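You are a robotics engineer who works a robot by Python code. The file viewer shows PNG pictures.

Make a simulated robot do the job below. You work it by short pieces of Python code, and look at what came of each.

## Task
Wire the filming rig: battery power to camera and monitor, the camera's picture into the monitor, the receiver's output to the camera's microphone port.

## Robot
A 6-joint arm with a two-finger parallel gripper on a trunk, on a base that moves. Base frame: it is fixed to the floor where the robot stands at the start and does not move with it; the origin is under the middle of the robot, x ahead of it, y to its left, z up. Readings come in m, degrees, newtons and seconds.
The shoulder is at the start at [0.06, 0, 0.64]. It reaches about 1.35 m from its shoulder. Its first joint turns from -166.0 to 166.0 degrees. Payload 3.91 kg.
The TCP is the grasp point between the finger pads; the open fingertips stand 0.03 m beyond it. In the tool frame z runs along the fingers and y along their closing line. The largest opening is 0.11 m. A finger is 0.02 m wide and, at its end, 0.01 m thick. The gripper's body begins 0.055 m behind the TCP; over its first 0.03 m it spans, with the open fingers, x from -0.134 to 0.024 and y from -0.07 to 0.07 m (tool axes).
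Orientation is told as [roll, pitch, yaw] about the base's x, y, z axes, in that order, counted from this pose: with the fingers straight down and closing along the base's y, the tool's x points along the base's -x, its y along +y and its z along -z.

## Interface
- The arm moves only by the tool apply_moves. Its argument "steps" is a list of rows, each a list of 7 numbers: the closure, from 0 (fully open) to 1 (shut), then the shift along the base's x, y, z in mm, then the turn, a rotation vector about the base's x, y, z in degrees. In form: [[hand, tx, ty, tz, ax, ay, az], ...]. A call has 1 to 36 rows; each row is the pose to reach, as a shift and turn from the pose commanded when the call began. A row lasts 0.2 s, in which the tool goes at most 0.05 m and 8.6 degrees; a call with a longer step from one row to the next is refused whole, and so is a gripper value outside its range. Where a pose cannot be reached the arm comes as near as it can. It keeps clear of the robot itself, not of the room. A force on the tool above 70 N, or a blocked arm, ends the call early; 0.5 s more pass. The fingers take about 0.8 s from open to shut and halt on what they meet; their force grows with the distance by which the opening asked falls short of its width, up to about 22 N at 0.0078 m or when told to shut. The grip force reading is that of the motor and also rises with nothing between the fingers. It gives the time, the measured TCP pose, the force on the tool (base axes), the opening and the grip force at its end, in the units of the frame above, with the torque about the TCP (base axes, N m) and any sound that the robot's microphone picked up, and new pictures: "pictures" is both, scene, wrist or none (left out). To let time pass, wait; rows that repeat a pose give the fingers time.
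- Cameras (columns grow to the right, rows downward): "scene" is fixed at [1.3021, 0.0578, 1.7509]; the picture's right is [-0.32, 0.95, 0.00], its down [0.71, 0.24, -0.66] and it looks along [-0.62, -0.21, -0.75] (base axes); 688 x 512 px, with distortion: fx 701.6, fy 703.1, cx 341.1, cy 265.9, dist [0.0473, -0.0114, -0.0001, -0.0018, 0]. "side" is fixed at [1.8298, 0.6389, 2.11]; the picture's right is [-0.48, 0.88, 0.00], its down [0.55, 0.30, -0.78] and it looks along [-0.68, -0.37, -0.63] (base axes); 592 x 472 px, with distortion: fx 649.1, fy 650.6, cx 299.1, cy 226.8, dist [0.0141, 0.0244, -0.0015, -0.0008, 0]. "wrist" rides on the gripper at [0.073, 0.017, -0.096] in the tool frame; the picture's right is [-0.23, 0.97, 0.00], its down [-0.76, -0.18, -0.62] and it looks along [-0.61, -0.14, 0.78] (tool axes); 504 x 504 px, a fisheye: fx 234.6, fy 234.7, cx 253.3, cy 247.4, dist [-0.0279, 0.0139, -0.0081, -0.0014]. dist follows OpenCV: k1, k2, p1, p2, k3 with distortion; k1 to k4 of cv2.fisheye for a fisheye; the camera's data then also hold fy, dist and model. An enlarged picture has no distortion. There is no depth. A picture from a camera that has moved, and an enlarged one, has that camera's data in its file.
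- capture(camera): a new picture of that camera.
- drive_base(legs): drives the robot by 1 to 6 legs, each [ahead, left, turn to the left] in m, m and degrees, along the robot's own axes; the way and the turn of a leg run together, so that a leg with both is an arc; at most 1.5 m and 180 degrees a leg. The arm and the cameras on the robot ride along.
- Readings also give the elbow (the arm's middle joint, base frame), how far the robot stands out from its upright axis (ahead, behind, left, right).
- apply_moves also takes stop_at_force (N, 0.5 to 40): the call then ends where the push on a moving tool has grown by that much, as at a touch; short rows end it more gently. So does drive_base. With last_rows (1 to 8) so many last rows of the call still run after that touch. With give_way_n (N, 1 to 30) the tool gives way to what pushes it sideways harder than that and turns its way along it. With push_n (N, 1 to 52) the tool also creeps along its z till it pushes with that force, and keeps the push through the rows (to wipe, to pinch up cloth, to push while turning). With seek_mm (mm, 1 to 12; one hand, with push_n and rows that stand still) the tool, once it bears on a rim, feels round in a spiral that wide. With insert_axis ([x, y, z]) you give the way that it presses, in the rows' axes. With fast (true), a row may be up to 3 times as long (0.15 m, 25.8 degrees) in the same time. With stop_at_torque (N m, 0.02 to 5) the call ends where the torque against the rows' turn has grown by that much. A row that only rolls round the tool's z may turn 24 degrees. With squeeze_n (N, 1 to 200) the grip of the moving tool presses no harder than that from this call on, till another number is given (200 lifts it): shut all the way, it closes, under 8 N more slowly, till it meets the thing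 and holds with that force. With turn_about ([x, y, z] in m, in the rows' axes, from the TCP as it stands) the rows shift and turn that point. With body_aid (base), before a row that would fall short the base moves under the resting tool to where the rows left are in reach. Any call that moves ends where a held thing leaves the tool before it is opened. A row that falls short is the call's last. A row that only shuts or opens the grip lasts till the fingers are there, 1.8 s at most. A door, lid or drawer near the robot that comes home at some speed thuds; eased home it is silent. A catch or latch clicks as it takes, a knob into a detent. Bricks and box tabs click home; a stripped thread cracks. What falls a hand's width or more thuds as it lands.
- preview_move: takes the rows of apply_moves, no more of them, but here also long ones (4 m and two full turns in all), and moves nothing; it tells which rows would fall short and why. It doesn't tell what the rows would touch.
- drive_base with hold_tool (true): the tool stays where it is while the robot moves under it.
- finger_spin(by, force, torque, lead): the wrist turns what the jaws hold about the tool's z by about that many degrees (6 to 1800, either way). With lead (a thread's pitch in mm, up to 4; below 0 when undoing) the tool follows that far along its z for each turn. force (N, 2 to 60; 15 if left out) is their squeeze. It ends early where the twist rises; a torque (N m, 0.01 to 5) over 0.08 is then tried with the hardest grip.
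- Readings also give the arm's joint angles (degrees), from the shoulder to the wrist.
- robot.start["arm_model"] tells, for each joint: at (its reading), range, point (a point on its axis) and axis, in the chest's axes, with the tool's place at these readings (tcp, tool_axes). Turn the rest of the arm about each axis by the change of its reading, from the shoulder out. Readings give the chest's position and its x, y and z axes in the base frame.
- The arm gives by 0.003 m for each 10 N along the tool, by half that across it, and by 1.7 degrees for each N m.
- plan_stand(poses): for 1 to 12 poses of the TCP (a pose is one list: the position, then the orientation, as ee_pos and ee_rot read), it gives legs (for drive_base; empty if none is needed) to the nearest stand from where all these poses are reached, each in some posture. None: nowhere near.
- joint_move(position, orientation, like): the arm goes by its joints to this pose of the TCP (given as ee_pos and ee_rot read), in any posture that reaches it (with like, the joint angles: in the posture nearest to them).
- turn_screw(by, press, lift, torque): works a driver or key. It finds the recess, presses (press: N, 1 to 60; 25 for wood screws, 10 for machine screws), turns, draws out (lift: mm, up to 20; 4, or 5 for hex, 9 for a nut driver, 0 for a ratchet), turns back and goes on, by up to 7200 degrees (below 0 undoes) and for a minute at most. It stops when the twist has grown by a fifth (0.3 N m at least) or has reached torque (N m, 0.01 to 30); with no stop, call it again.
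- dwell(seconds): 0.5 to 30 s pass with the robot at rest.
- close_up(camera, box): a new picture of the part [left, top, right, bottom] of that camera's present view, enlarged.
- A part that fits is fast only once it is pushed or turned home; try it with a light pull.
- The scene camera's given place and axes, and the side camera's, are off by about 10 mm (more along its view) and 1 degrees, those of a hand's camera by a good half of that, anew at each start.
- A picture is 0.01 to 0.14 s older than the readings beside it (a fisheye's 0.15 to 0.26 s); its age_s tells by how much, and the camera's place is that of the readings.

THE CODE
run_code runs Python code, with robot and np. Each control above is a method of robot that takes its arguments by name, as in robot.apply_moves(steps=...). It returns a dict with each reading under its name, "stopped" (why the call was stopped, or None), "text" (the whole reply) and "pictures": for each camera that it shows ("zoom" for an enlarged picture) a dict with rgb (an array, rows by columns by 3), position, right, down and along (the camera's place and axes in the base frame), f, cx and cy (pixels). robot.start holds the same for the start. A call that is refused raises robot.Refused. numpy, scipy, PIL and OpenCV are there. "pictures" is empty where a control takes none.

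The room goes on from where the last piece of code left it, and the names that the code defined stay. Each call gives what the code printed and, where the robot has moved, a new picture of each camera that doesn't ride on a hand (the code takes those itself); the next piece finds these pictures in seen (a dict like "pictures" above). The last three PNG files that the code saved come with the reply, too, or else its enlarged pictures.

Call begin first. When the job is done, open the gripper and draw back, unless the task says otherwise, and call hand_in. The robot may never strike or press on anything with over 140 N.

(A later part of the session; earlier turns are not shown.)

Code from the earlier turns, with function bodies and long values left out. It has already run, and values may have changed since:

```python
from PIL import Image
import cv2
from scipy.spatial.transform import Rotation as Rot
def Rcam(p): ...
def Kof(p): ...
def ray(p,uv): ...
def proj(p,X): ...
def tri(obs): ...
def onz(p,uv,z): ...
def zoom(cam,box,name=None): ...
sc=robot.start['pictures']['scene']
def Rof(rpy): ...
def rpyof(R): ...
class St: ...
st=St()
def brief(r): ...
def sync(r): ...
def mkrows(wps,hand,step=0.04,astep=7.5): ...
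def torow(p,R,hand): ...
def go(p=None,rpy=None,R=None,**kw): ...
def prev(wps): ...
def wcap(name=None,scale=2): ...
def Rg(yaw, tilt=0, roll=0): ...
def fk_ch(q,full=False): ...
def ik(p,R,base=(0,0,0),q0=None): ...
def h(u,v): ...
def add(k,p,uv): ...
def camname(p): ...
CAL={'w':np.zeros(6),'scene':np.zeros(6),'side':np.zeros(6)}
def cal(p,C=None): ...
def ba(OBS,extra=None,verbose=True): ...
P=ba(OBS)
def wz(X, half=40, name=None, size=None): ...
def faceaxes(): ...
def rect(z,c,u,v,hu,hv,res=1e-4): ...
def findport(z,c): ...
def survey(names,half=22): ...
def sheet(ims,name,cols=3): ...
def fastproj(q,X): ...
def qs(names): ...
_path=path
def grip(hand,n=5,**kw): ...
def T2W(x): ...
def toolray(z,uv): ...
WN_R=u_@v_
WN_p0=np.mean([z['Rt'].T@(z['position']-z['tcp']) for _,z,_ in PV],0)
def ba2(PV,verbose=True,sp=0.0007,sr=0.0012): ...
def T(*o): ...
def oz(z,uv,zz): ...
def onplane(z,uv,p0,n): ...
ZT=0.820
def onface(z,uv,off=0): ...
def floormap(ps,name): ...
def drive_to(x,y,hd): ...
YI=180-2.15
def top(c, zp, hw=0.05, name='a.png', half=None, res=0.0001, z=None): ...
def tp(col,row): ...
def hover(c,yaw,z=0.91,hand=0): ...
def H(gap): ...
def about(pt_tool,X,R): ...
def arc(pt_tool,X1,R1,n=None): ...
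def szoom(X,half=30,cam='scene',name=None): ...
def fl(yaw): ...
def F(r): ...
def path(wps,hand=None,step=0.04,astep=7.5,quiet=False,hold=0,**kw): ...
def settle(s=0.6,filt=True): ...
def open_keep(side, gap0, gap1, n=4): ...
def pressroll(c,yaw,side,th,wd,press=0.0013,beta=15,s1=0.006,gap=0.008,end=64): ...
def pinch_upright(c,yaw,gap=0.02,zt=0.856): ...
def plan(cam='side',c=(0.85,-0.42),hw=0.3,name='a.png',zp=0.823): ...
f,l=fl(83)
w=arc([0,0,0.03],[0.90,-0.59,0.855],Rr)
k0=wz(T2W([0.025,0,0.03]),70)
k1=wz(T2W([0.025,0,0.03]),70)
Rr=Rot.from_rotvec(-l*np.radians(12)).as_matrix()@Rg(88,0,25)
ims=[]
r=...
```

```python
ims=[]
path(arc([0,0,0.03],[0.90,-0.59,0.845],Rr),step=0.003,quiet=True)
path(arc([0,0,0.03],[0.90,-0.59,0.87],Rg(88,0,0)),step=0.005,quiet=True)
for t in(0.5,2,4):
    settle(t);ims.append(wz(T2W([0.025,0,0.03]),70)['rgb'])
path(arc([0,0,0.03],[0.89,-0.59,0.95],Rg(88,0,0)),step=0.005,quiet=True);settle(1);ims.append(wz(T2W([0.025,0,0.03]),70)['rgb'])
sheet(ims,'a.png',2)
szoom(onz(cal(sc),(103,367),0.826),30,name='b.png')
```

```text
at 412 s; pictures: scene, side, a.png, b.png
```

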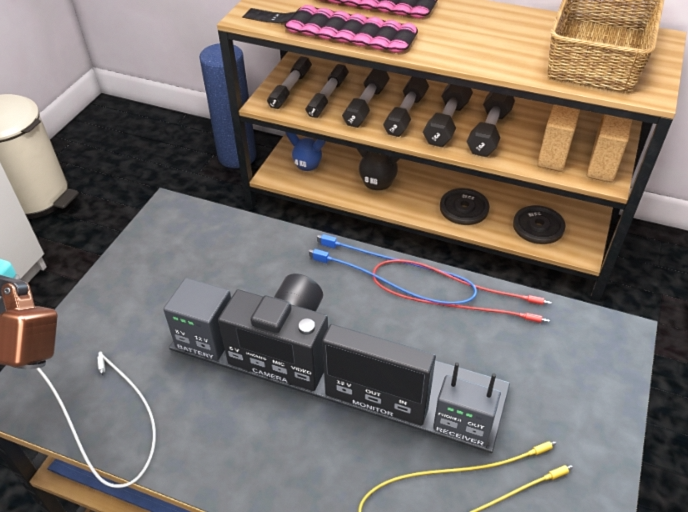

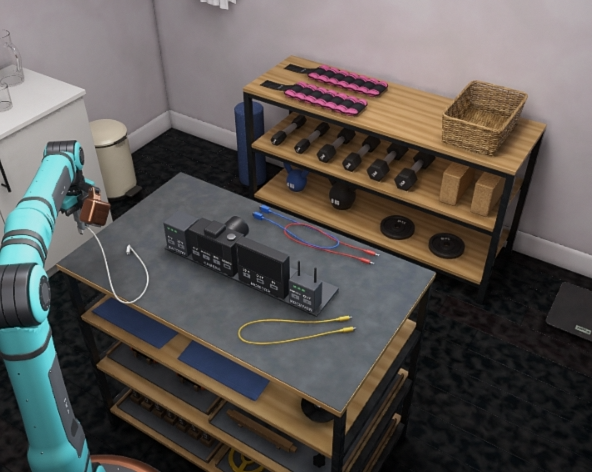

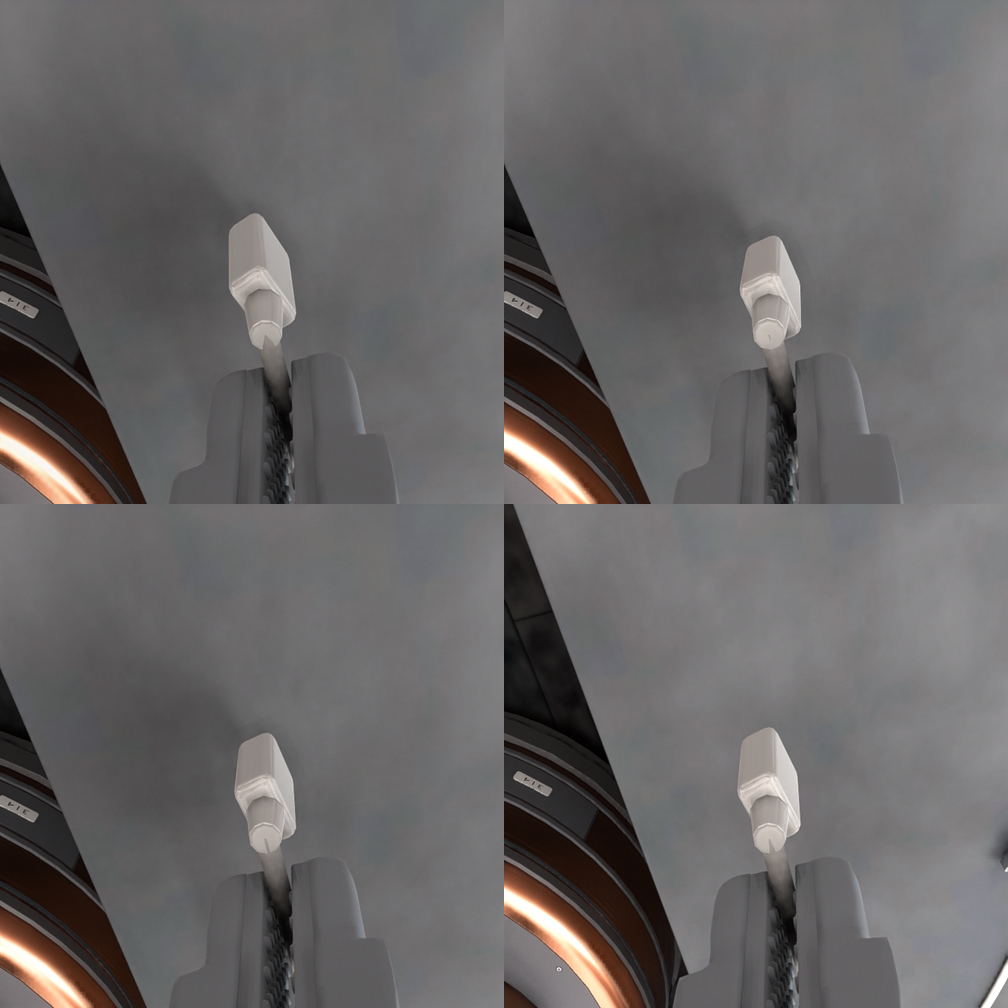

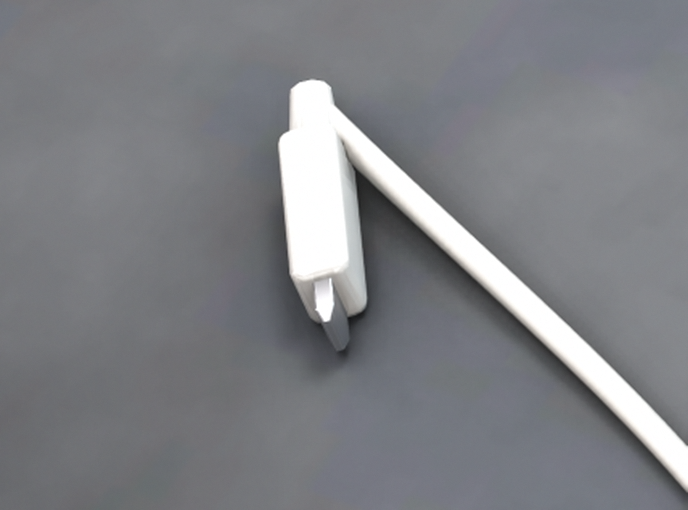

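```python
Rq=Rg(88,0,0)
path(arc([0,0,0.03],[0.85,-0.60,0.872],Rq),step=0.005,quiet=True);settle(2)
ims=[wz(T2W([0.018,0,0.04]),70)['rgb']]
d=np.array([np.cos(np.radians(18)),np.sin(np.radians(18)),0]);L=0.042
X=lambda t: np.array([0.85,-0.60,0.8195+L*np.cos(np.radians(t))+0.002*np.sin(np.radians(t))])+d*L*np.sin(np.radians(t))*1.1
path([(about([0,0,.03],X(0)+[0,0,0.001],Rq),Rq)],step=0.003,quiet=True)
for ts in((8,16,24,32),(40,48,56,64),(72,80,86)):
    path([(about([0,0,.03],X(t),Rq),Rq) for t in ts],step=0.003,quiet=True,stop_at_force=3);settle();ims.append(wz(T2W([0.018,0.01,0.035]),70)['rgb'])
sheet(ims,'a.png',2);brief(st.last)
```

```text
pos [ 0.8933 -0.5847  0.8554] rot [0.5, 0.2, 88.3] F [0.2, -0.1, 0.0] T [-0.01, -0.01, -0.04] gap 0.0039 ff 9.4 J [-37.6, 4.9, 0.0, 107.4, -0.2, 67.0, 127.7] stop: None
   > mean force: [0.02, -0.14, -0.17]
at 430 s; pictures: scene, side, a.png
```

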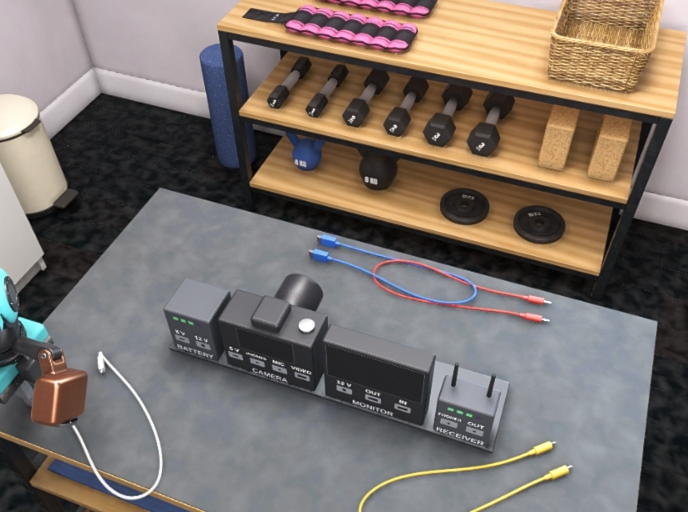

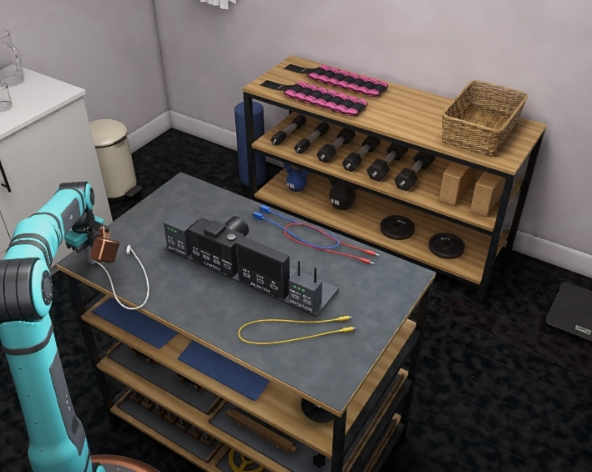

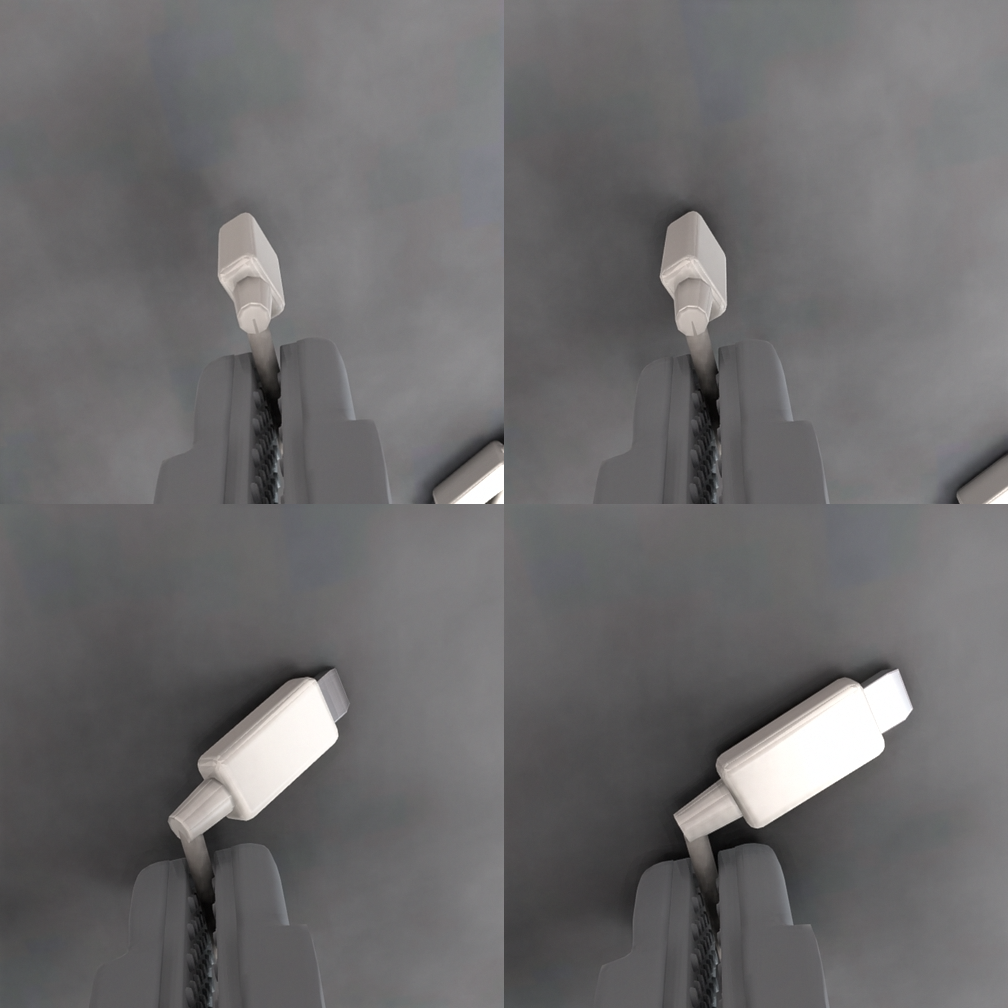

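```python
go(st.p+[0,0,-0.003],step=0.001,quiet=True,stop_at_force=1.5)
grip(H(0.010),4);settle(1)
k0=wz(T2W([0.018,0.01,0.035]),70)
go(st.p+[0,0,0.04],step=0.006,quiet=True)
go([0.87,-0.60,0.93],R=Rg(140,0),quiet=True)
hover([0.875,-0.61],198)
top([0.875,-0.61],0.828)
Image.fromarray(k0['rgb']).save('b.png')
```

```text
at 441 s; pictures: scene, side, a.png, b.png
```

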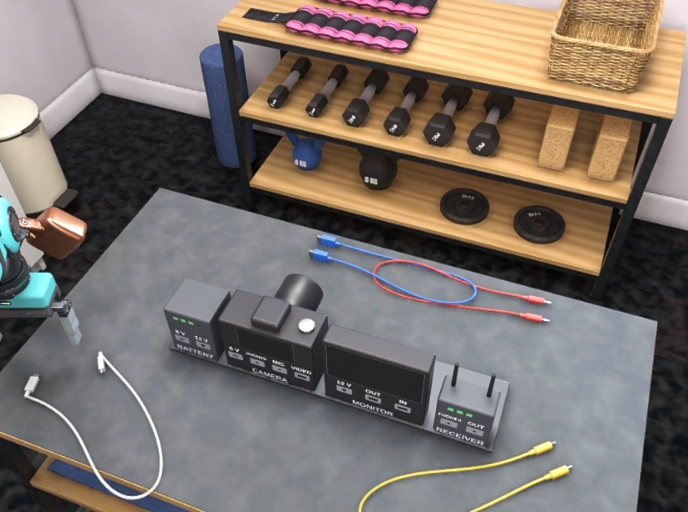

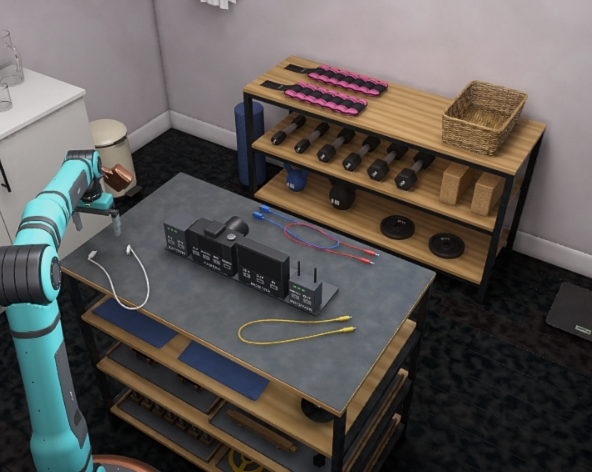

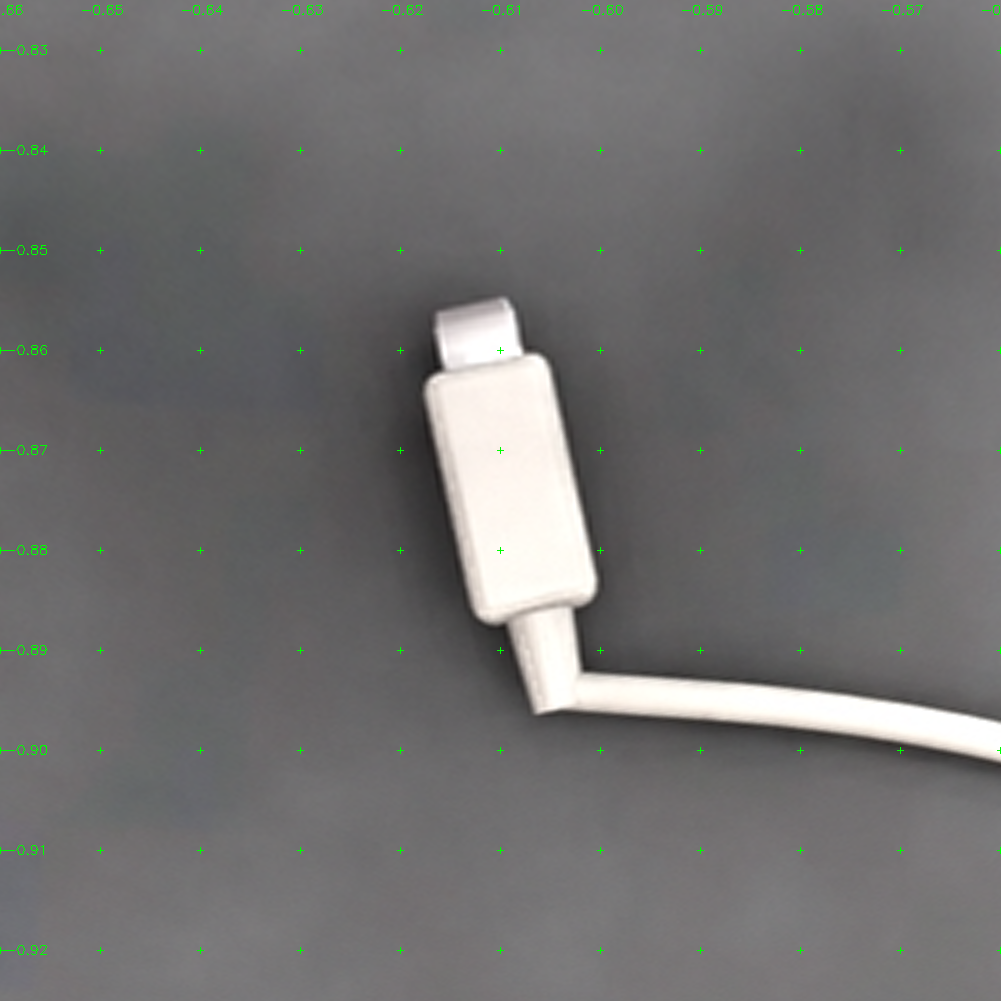

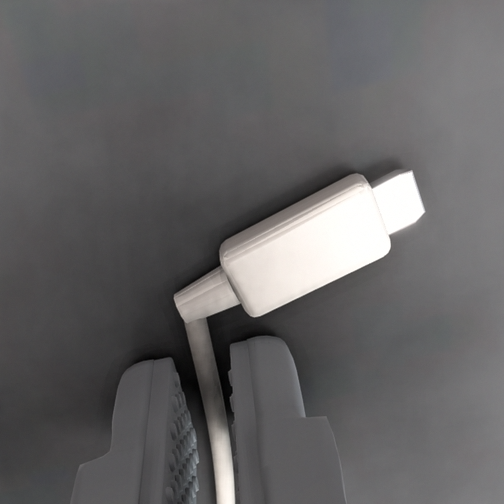

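```python
PL={'usb':dict(L=0.026,W=0.013,T=0.008,l=0.007,w=0.0083,t=0.0025),'hdmi':dict(L=0.028,W=0.020,T=0.011,l=0.009,w=0.014,t=0.0045),
    'dc':dict(L=0.026,W=0.011,T=0.011,l=0.0095,w=0.0055,t=0.0055),'jack':dict(L=0.026,W=0.011,T=0.011,l=0.0135,w=0.0035,t=0.0035)}
def pick_flat(kind,front,yaw,tilt=22,back=0.023,gap=None):
    m=PL[kind];f,l=fl(yaw);R=Rg(yaw,tilt);gap=gap or m['W']+0.010
    C=np.array([front[0],front[1],ZT])-f*back;p=about([0.01,0,0.03],C,R)
    go(p+[0,0,0.04],R=R,hand=H(gap),quiet=True);grip(H(gap),3);settle()
    go(p+[0,0,0.014],step=0.015,quiet=True);settle();settle()
    r=_path([(p+[0,0,-0.003],R)],step=0.0015,stop_at_force=1.5,quiet=True)
    fz=F(settle(filt=False));print('touch dz',st.p[2]-p[2],fz)
    go(st.p+[0,0,0.0007-max(0,fz[2]-1)*0],quiet=True)
    r=grip(1.0,7,squeeze_n=200);print('gap',r['finger_gap'],r['finger_force'],F(r))
    # plug frame in the tool: origin at the body's front centre, axes forward, left, up
    st.kind=kind;st.tilt=tilt
    st.Rp=R.T@np.c_[f,l,[0,0,1]]
    st.op=np.array([0.01,0,0.03])+st.Rp@np.array([back,0,m['T']/2-0.0007])
def curcam(z):
    # calibrated camera of a wrist picture, in the tool frame
    Rc=Rot.from_rotvec(CAL['w'][3:]).as_matrix(); R=WN_R@Rc.T
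    q={k:z[k] for k in('f','cx','cy')};q['position']=WN_p0+CAL['w'][:3];q['right'],q['down'],q['along']=R;return q
def overlay(z,name='a.png',extra=None,s=2):
    m=PL[st.kind];im=np.array(Image.fromarray(z['rgb']).resize((504*s,)*2,Image.LANCZOS));q=curcam(z)
    def line(pts,col):
        uv=(proj(q,st.op+np.array(pts)@st.Rp.T)+0.5)*s-0.5
        cv2.polylines(im,[np.round(uv*16).astype(np.int32)],False,col,1,cv2.LINE_AA,4)
    if st.kind in('usb','hdmi'):
        a,b=m['W']/2,m['T']/2;line([[0,a,b],[0,-a,b],[-m['L'],-a,b],[-m['L'],a,b],[0,a,b]],(0,255,0));line([[-m['L'],a,b],[-m['L'],a,-b],[-m['L'],-a,-b],[-m['L'],-a,b]],(0,255,0))
        a,b=m['w']/2,m['t']/2;c=0.0012;line([[0,a,b],[m['l']-c,a,b],[m['l']-c,-a,b],[0,-a,b]],(255,0,0));line([[m['l'],a-c,b-c*.8],[m['l'],-a+c,b-c*.8]],(255,0,0))
    else:
        t=np.linspace(0,2*np.pi,40)
        for x,r,col in((0,m['W']/2,(0,255,0)),(-m['L'],m['W']/2,(0,255,0)),(m['l']-0.002,m['w']/2,(0,0,255)),(m['l'],0.0003,(0,0,255))): line(np.c_[x+0*t,r*np.cos(t),r*np.sin(t)],col)
    t=np.linspace(0,2*np.pi,40);line(np.c_[-m['L']-0.010+0*t,0.0027*np.cos(t),0.0027*np.sin(t)],(0,255,255))
    Image.fromarray(im).save(name);return im
def handpic(name='a.png',half=52):
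    z=wz(T2W(st.op+st.Rp@np.array([-0.010,0,0])),half);overlay(z,name);return z
pick_flat('usb',[0.8612,-0.6115],191.8)
go(st.p+[0,0,0.03],step=0.008,quiet=True);settle()
HZ=handpic()
```

```text
pos [ 0.8857 -0.6054  0.8505] rot [0.2, -21.5, -167.8] F [0.4, -0.8, 1.4] T [0.02, 0.03, -0.03] gap 0.023 ff 0.1 J [-41.7, 1.0, 0.0, 113.7, -13.5, 46.5, 35.4] stop: stopped in row 11: the force on the tool changed by as much as was asked; the commanded pose now lies on the row's line, as far along as the tool got
   > joints allow a turn about the tool's z of: [130.0, -200.0]
   > stopped in row 11: the force on the tool changed by as much as was asked; the commanded pose now lies on the row's line, as far along as the tool got
touch dz -0.0010615815711626508 [ 0.45 -0.85  1.57]
gap 0.0122 22.3 [ 0.1   0.04 -0.28]
at 456 s; pictures: scene, side, a.png
```

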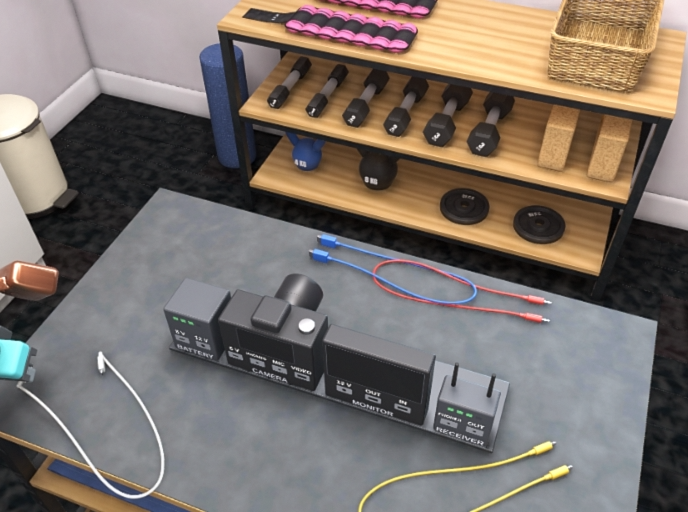

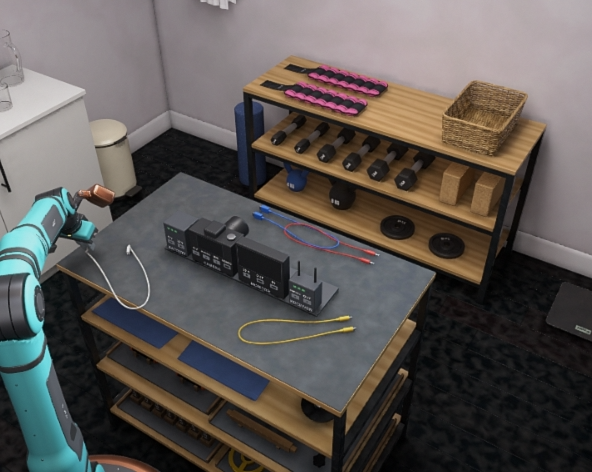

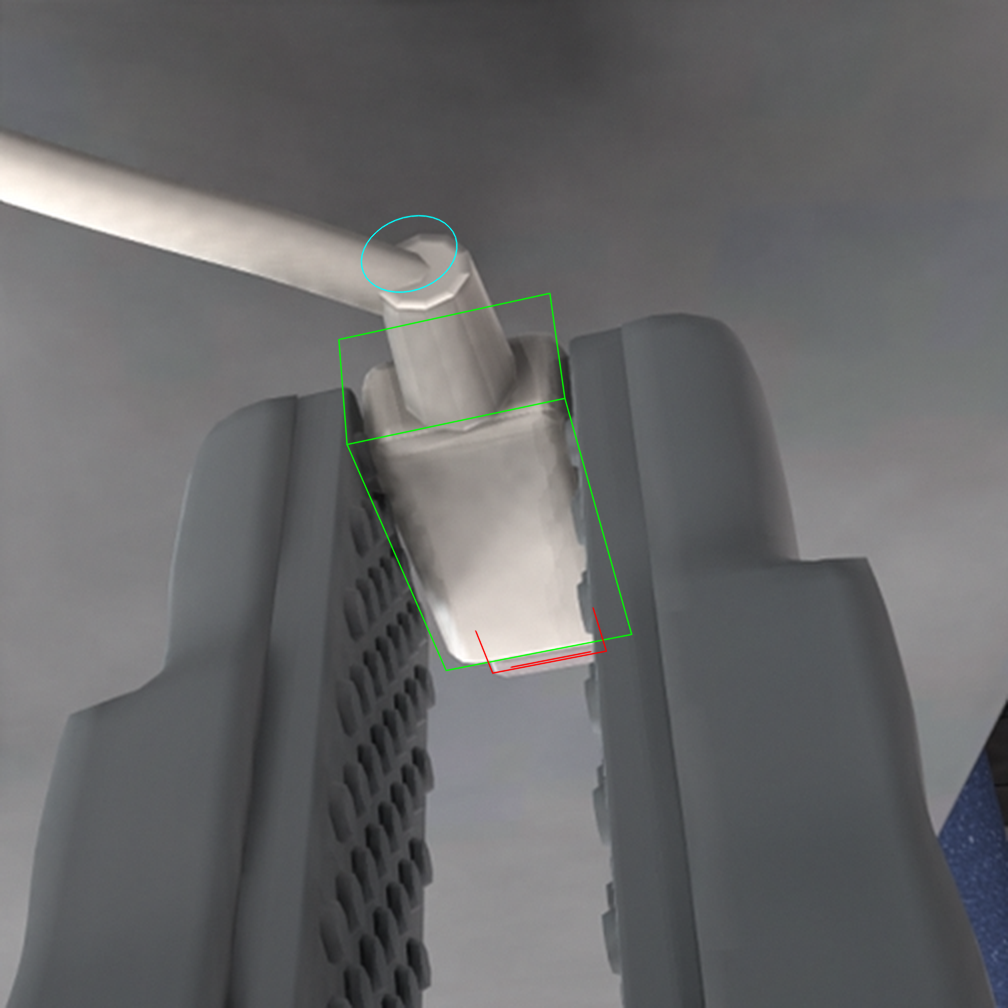

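```python
def Rins():
    f,l=fl(YI);return np.c_[f,l,[0,0,1]]@st.Rp.T
def tip_tool(): return st.op+st.Rp@np.array([PL[st.kind]['l'],0,0])
def pose_at(k,stand,dl=0,dz=0):
    f,l=fl(YI);R=Rins();return about(tip_tool(),P[k]-f*stand+l*dl+[0,0,dz],R),R
def faceview(k,name='a.png',half=34):
    z=wz(T2W(tip_tool()+st.Rp@np.array([0.002,0,0.002])),half)
    # face plane in the tool frame, from the tracked pose
    Rt=st.R;tcp=0.5*(st.p+np.array(st.last['ee_pos']));q=curcam(z);n,u,v=faceaxes()
    tipw=tcp+Rt@tip_tool();stand=np.dot(tipw-P[k],n);c=tipw-n*stand
    res=2.5e-5;a=np.arange(-0.0125,0.0125,res);A,B=np.meshgrid(a,-a+0.002)
    X=c+A[...,None]*u+B[...,None]*v;Xt=(X.reshape(-1,3)-tcp)@Rt
    uv=fastproj(q,Xt)*z['f']+[z['cx'],z['cy']];uv=uv.reshape(*A.shape,2).astype(np.float32)
    im=cv2.remap(z['rgb'],uv[...,0],uv[...,1],cv2.INTER_CUBIC).copy()
    px=lambda aa,bb:(int(round((aa+0.0125)/res)),int(round((0.0145-bb)/res)))
    for t in range(-12,13):
        cv2.line(im,px(t*1e-3,0.0145),px(t*1e-3,0.014),(0,255,0),1);cv2.line(im,px(-0.0125,t*1e-3),px(-0.012,t*1e-3),(0,255,0),1)
        if t%2==0: cv2.putText(im,str(t),px(t*1e-3-0.0002,0.0135),0,.45,(0,255,0));cv2.putText(im,str(t),px(-0.0118,t*1e-3-.0001),0,.45,(0,255,0))
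    m=PL[st.kind];hw,hh={'usb':(4.75,1.8),'hdmi':(7.55,2.8),'dc':(3.3,3.3),'jack':(2.3,2.3)}[st.kind]
    if st.kind in('usb','hdmi'): cv2.rectangle(im,px(-hw*1e-3,hh*1e-3),px(hw*1e-3,-hh*1e-3),(255,255,0),1)
    else: cv2.circle(im,px(0,0),int(hw*1e-3/res),(255,255,0),1)
    cv2.drawMarker(im,px(0,0),(255,255,0),cv2.MARKER_CROSS,20,1)
    # where the model's tip outline shows
    cw=tcp+Rt@q['position']
    def onf(pp):
        W=tcp+Rt@(st.op+st.Rp@np.array(pp));d=W-cw;Y=cw+d*np.dot(c-cw,n)/np.dot(d,n);return px(np.dot(Y-c,u),np.dot(Y-c,v))
    if st.kind in('usb','hdmi'):
        aa,bb,cc=m['w']/2,m['t']/2,m.get('c',0.0012)
        for pts_,col in(([[0,aa,bb],[m['l']-cc,aa,bb],[m['l'],aa-cc*.6,bb-cc*.6],[m['l'],-aa+cc*.6,bb-cc*.6],[m['l']-cc,-aa,bb],[0,-aa,bb]],(255,0,0)),([[-.005,m['W']/2,m['T']/2],[-.0005,m['W']/2,m['T']/2-.0002],[-.0005,-m['W']/2,m['T']/2-.0002],[-.005,-m['W']/2,m['T']/2]],(0,255,0))):
            cv2.polylines(im,[np.array([onf(p_) for p_ in pts_])],False,col,1,cv2.LINE_AA)
    else:
        t=np.linspace(0,2*np.pi,40)
        for x,r,col in((0,m['W']/2,(0,255,0)),(m['l']-m.get('c',0.002),m['w']/2,(0,0,255)),(m['l'],m.get('r0',0.0008),(0,0,255))):
            cv2.polylines(im,[np.array([onf([x,r*np.cos(tt),r*np.sin(tt)]) for tt in t])],False,col,1,cv2.LINE_AA)
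    Image.fromarray(im).save(name);print('standoff mm %.1f'%(stand*1000),'prior hole at',np.round([np.dot(P[k]-c,u)*1000,np.dot(P[k]-c,v)*1000],1));return im
p,R=pose_at('b5',0.008);print(p,rpyof(R))
path([([0.86,-0.57,0.95],st.R),([0.83,-0.44,0.95],R),(p+[0.025,0,0.01],R),(p,R)],step=0.015,quiet=True);settle();settle()
faceview('b5');szoom(P['b5'],40,'side',name='b.png')
```

```text
[ 0.7917 -0.4067  0.8941] [  0.   -22.   177.85]
standoff mm 8.9 prior hole at [ 0.  -0.3]
at 462 s; pictures: scene, side, a.png, b.png
```

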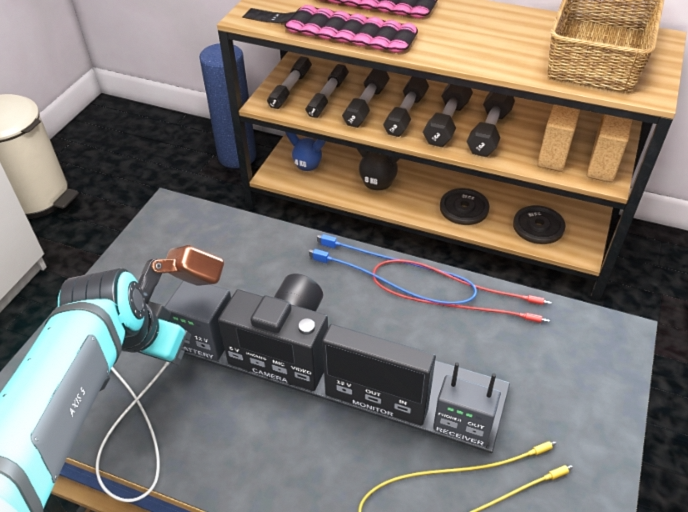

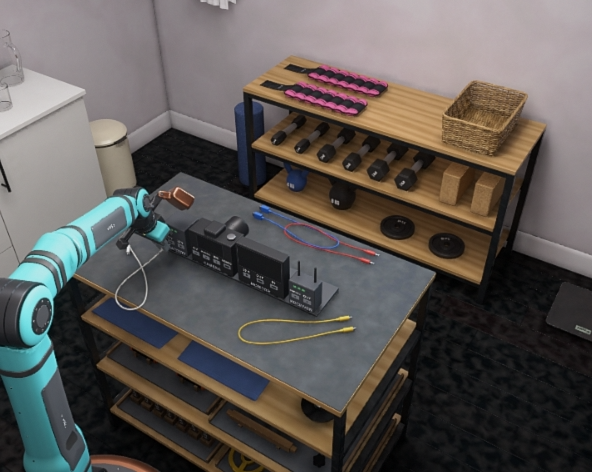

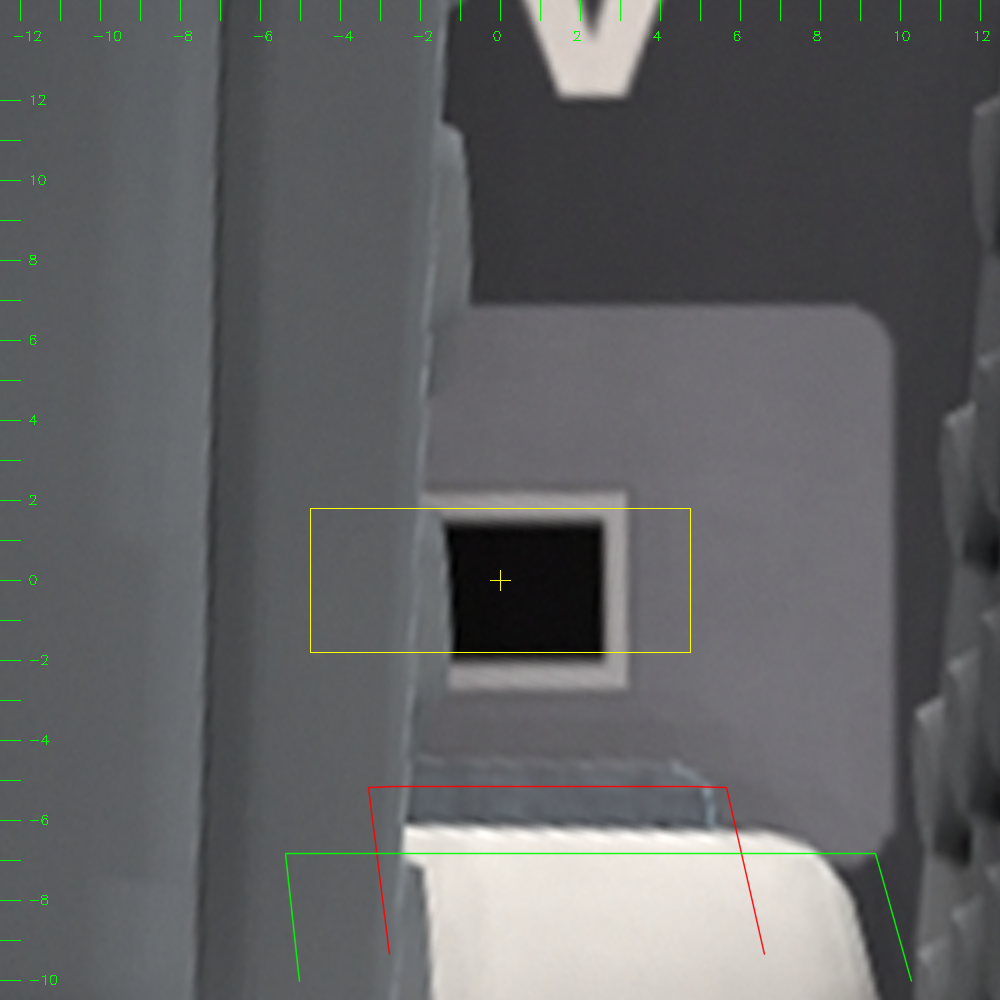

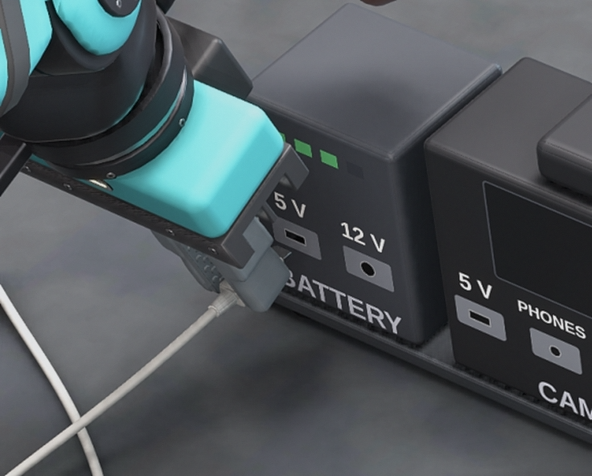

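```python
def nudge(fw=0,du=0,dv=0,**kw):
    n,u,v=faceaxes();kw.setdefault('step',0.002);kw.setdefault('quiet',True)
    return go(st.p+(-n*fw+u*du+v*dv)*1e-3,**kw)
def adj(fw=0,du=0,dv=0): st.op=st.op+st.Rp@np.array([fw,-du,dv])*1e-3
adj(0.4,-0.4,0.4)
nudge(5,-1.75,-0.7);settle()
faceview('b5')
```

```text
standoff mm 3.2 prior hole at [ 1.1 -0.6]
at 464 s; pictures: scene, side, a.png
```

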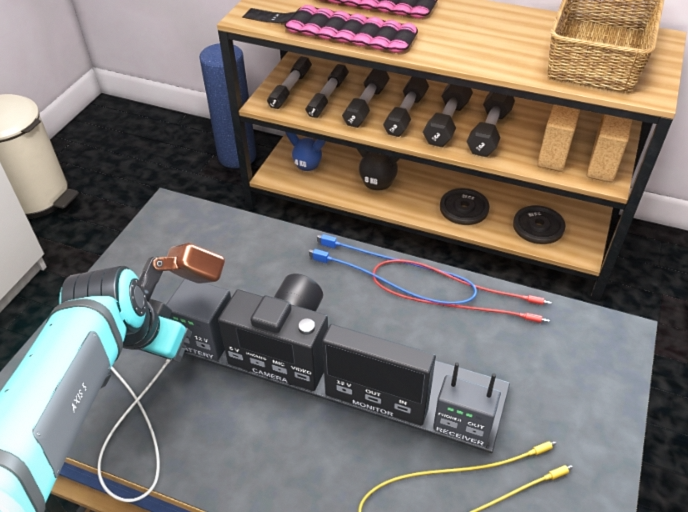

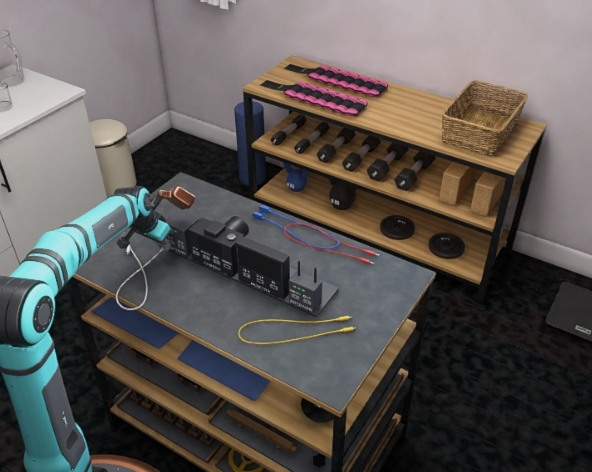

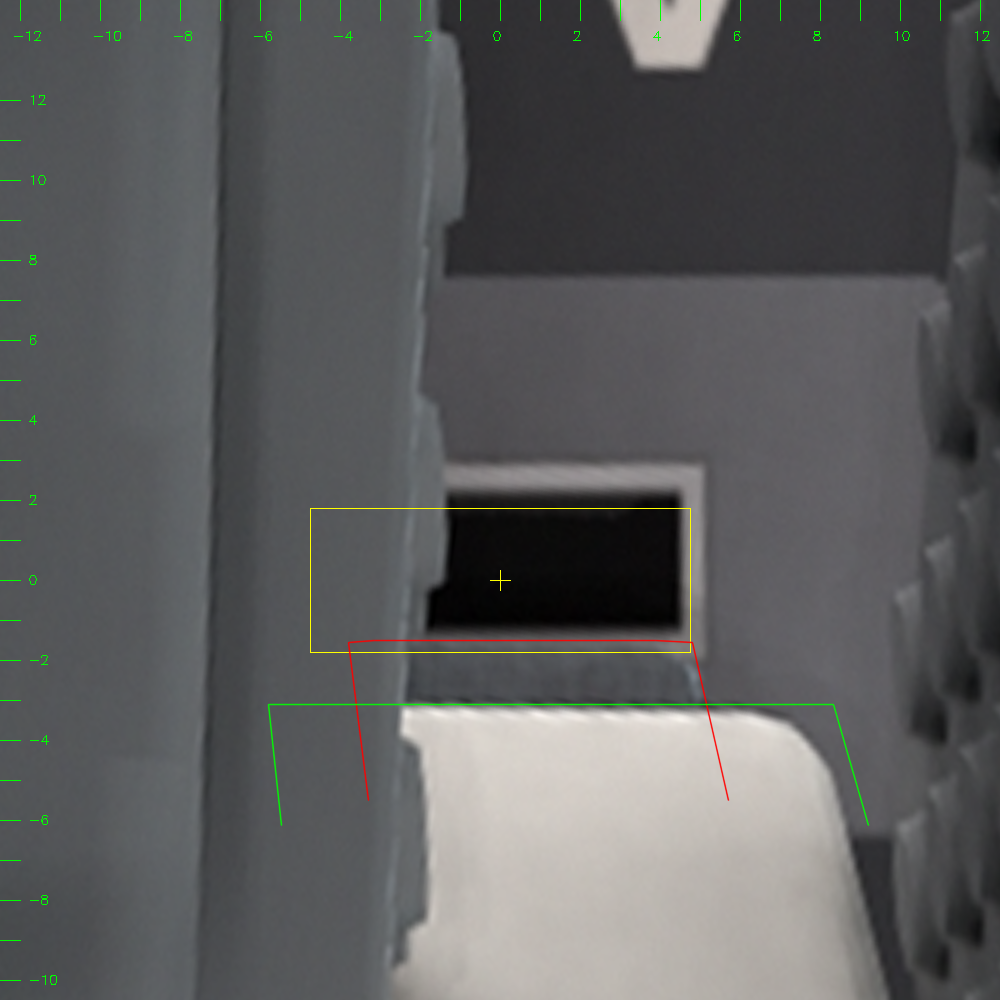

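```python
def depth(k):
    n,u,v=faceaxes();W=np.array(st.last['ee_pos'])+Rof(st.last['ee_rot'])@tip_tool();return -np.dot(W-P[k],n)*1000
def extra(r):
    return [l for l in r['text'].split('\n') if not any(l.startswith(k) for k in('clock','ee_pos','ee_rot','force:','wrist_torque','finger_','joint angles','elbow','robot x','stands out','chest','mean force','joints allow'))]
def creep(k,n,stepmm=1.0,lim=6):
    nn,u,v=faceaxes()
    for i in range(n):
        st.p=st.p-nn*stepmm*1e-3
        r=robot.apply_moves(steps=[[st.hand,*[float(x) for x in -nn*stepmm],0,0,0]]*4);st.last=r;f=F(r)
        print('depth %.1f  F back %.1f u %.1f v %.1f'%(depth(k),f@nn,f@u,f@v),r['finger_gap'],extra(r))
        if np.linalg.norm(f)>lim or r['stopped']: break
nudge(0,-0.2,0.4)
creep('b5',11)
faceview('b5')
```

```text
depth -1.9  F back 0.2 u -0.1 v -0.4 0.0121 []
depth -2.6  F back -0.2 u 0.1 v -0.2 0.0121 []
depth 0.4  F back 0.4 u 0.2 v 0.4 0.0121 []
depth 1.7  F back 2.7 u -0.4 v 0.7 0.0121 []
depth 2.3  F back 5.2 u 0.2 v 1.2 0.0121 []
depth 2.4  F back 5.2 u 0.1 v 1.0 0.0121 []
depth 3.1  F back 7.4 u 0.1 v 0.8 0.0121 []
standoff mm -3.4 prior hole at [ 2.3 -0.7]
at 471 s; pictures: scene, side, a.png
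```

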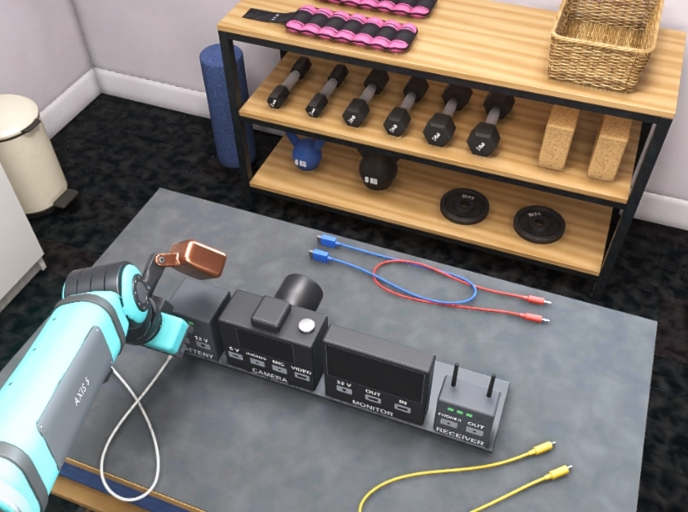

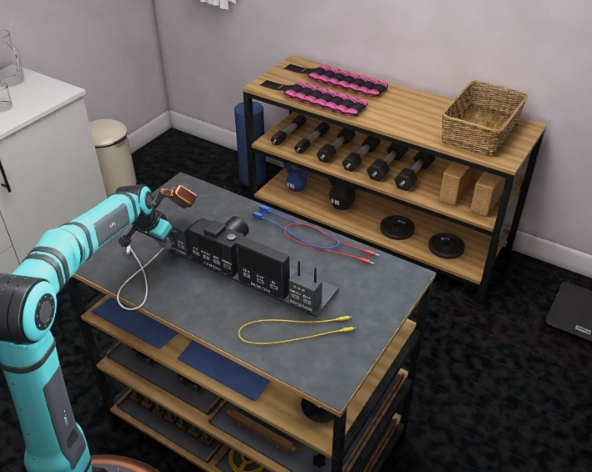

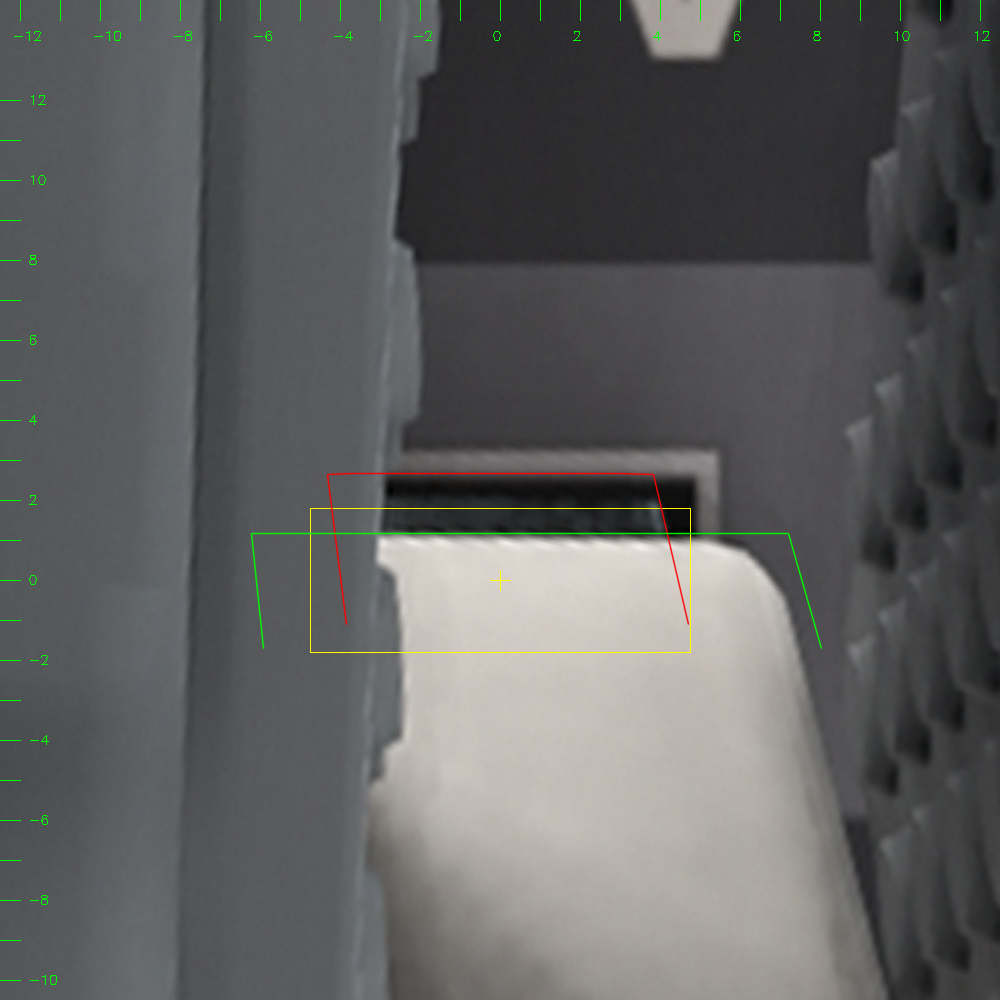

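```python
creep('b5',8,lim=15)
faceview('b5');szoom(P['b5'],30,'side',name='b.png')
```

```text
depth 3.4  F back 8.8 u 0.6 v 0.4 0.0121 []
depth 5.0  F back 11.2 u 1.5 v 0.4 0.0121 []
depth 5.4  F back 11.5 u 1.7 v 2.3 0.0121 []
depth 7.7  F back 9.4 u 0.9 v 2.6 0.0121 ['heard: snap']
depth 7.8  F back 9.6 u 1.5 v 0.1 0.0121 []
depth 7.7  F back 11.9 u 2.2 v 2.5 0.0121 []
depth 7.8  F back 12.8 u 2.0 v 0.6 0.0121 []
depth 7.8  F back 17.9 u 4.0 v -0.1 0.0121 []
standoff mm -9.9 prior hole at [ 2.1 -0.7]
at 478 s; pictures: scene, side, a.png, b.png
```

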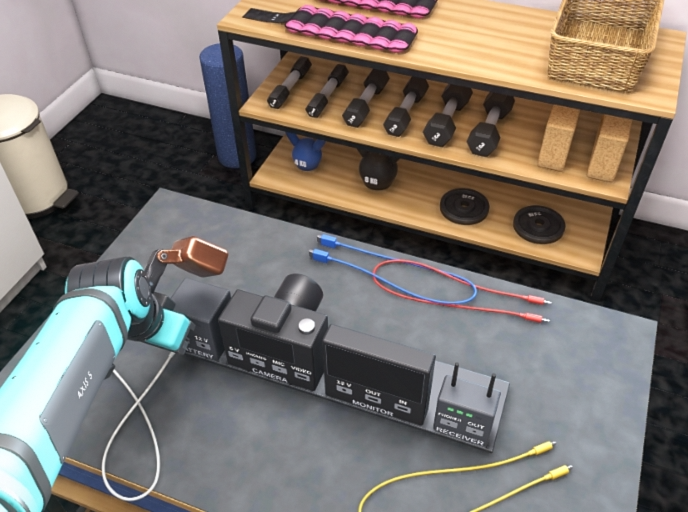

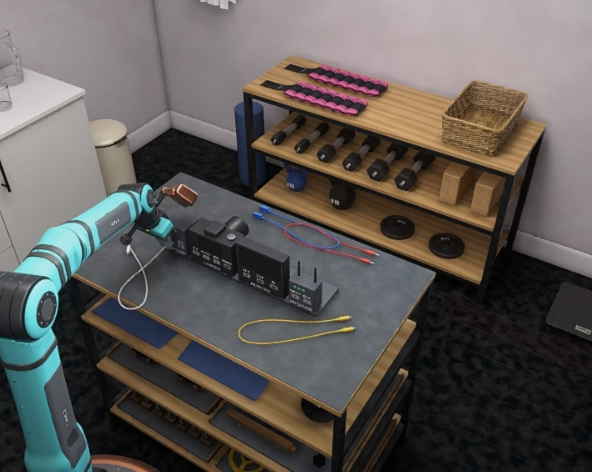

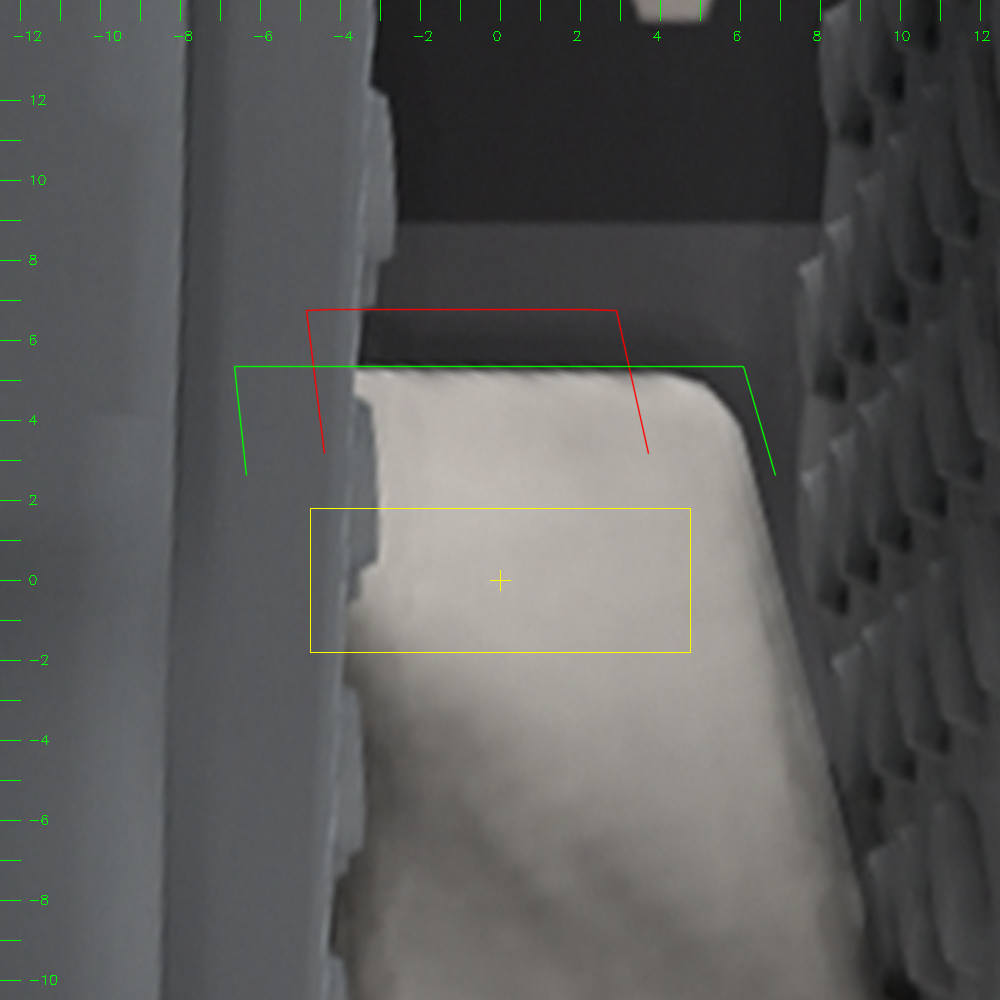

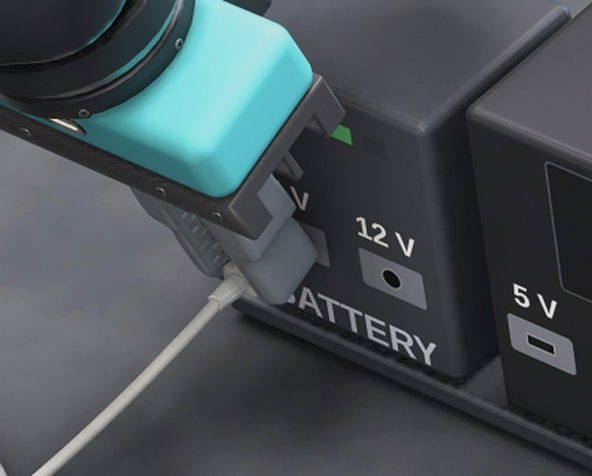

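```python
def release(k,pull=2.0):
    nn,u,v=faceaxes()
    for i in range(16):
        f=F(st.last)@nn
        if f<-pull: break
        s=1.0 if f>3 else 0.5
        st.p=st.p+nn*s*1e-3
        r=robot.apply_moves(steps=[[st.hand,*[float(x) for x in nn*s],0,0,0]]*4);st.last=r;f=F(r)
        print('depth %.1f  F back %.1f u %.1f v %.1f'%(depth(k),f@nn,f@u,f@v),extra(r))
        if f@nn<-pull or (i>3 and depth(k)<PL[st.kind]['l']*1000-2.5): break
    nudge(0.7)
    r=grip(H(PL[st.kind]['W']+0.007),5);print(F(r),extra(r))
    r=go(st.p+nn*0.004+[0,0,0.025],step=0.004,quiet=True,stop_at_force=3)
    r=go(st.p+nn*0.04+[0,0,0.03],step=0.015,quiet=True);settle();print(extra(r))
release('b5')
grip(0,4);settle()
wz(P['b5']+[0.015,0,0],45,'a.png');szoom(P['b5'],30,'side',name='b.png')
```

```text
depth 7.8  F back 17.1 u 3.6 v -0.1 []
depth 7.8  F back 13.1 u 2.3 v 0.1 []
depth 7.8  F back 9.5 u 1.1 v 0.2 []
depth 7.8  F back 4.9 u 1.9 v 0.6 []
depth 7.8  F back 0.5 u 1.4 v 0.5 []
depth 7.7  F back -3.0 u 0.1 v 0.9 []
[-0.32  0.22  0.04] []
[]
at 491 s; pictures: scene, side, a.png, b.png
```

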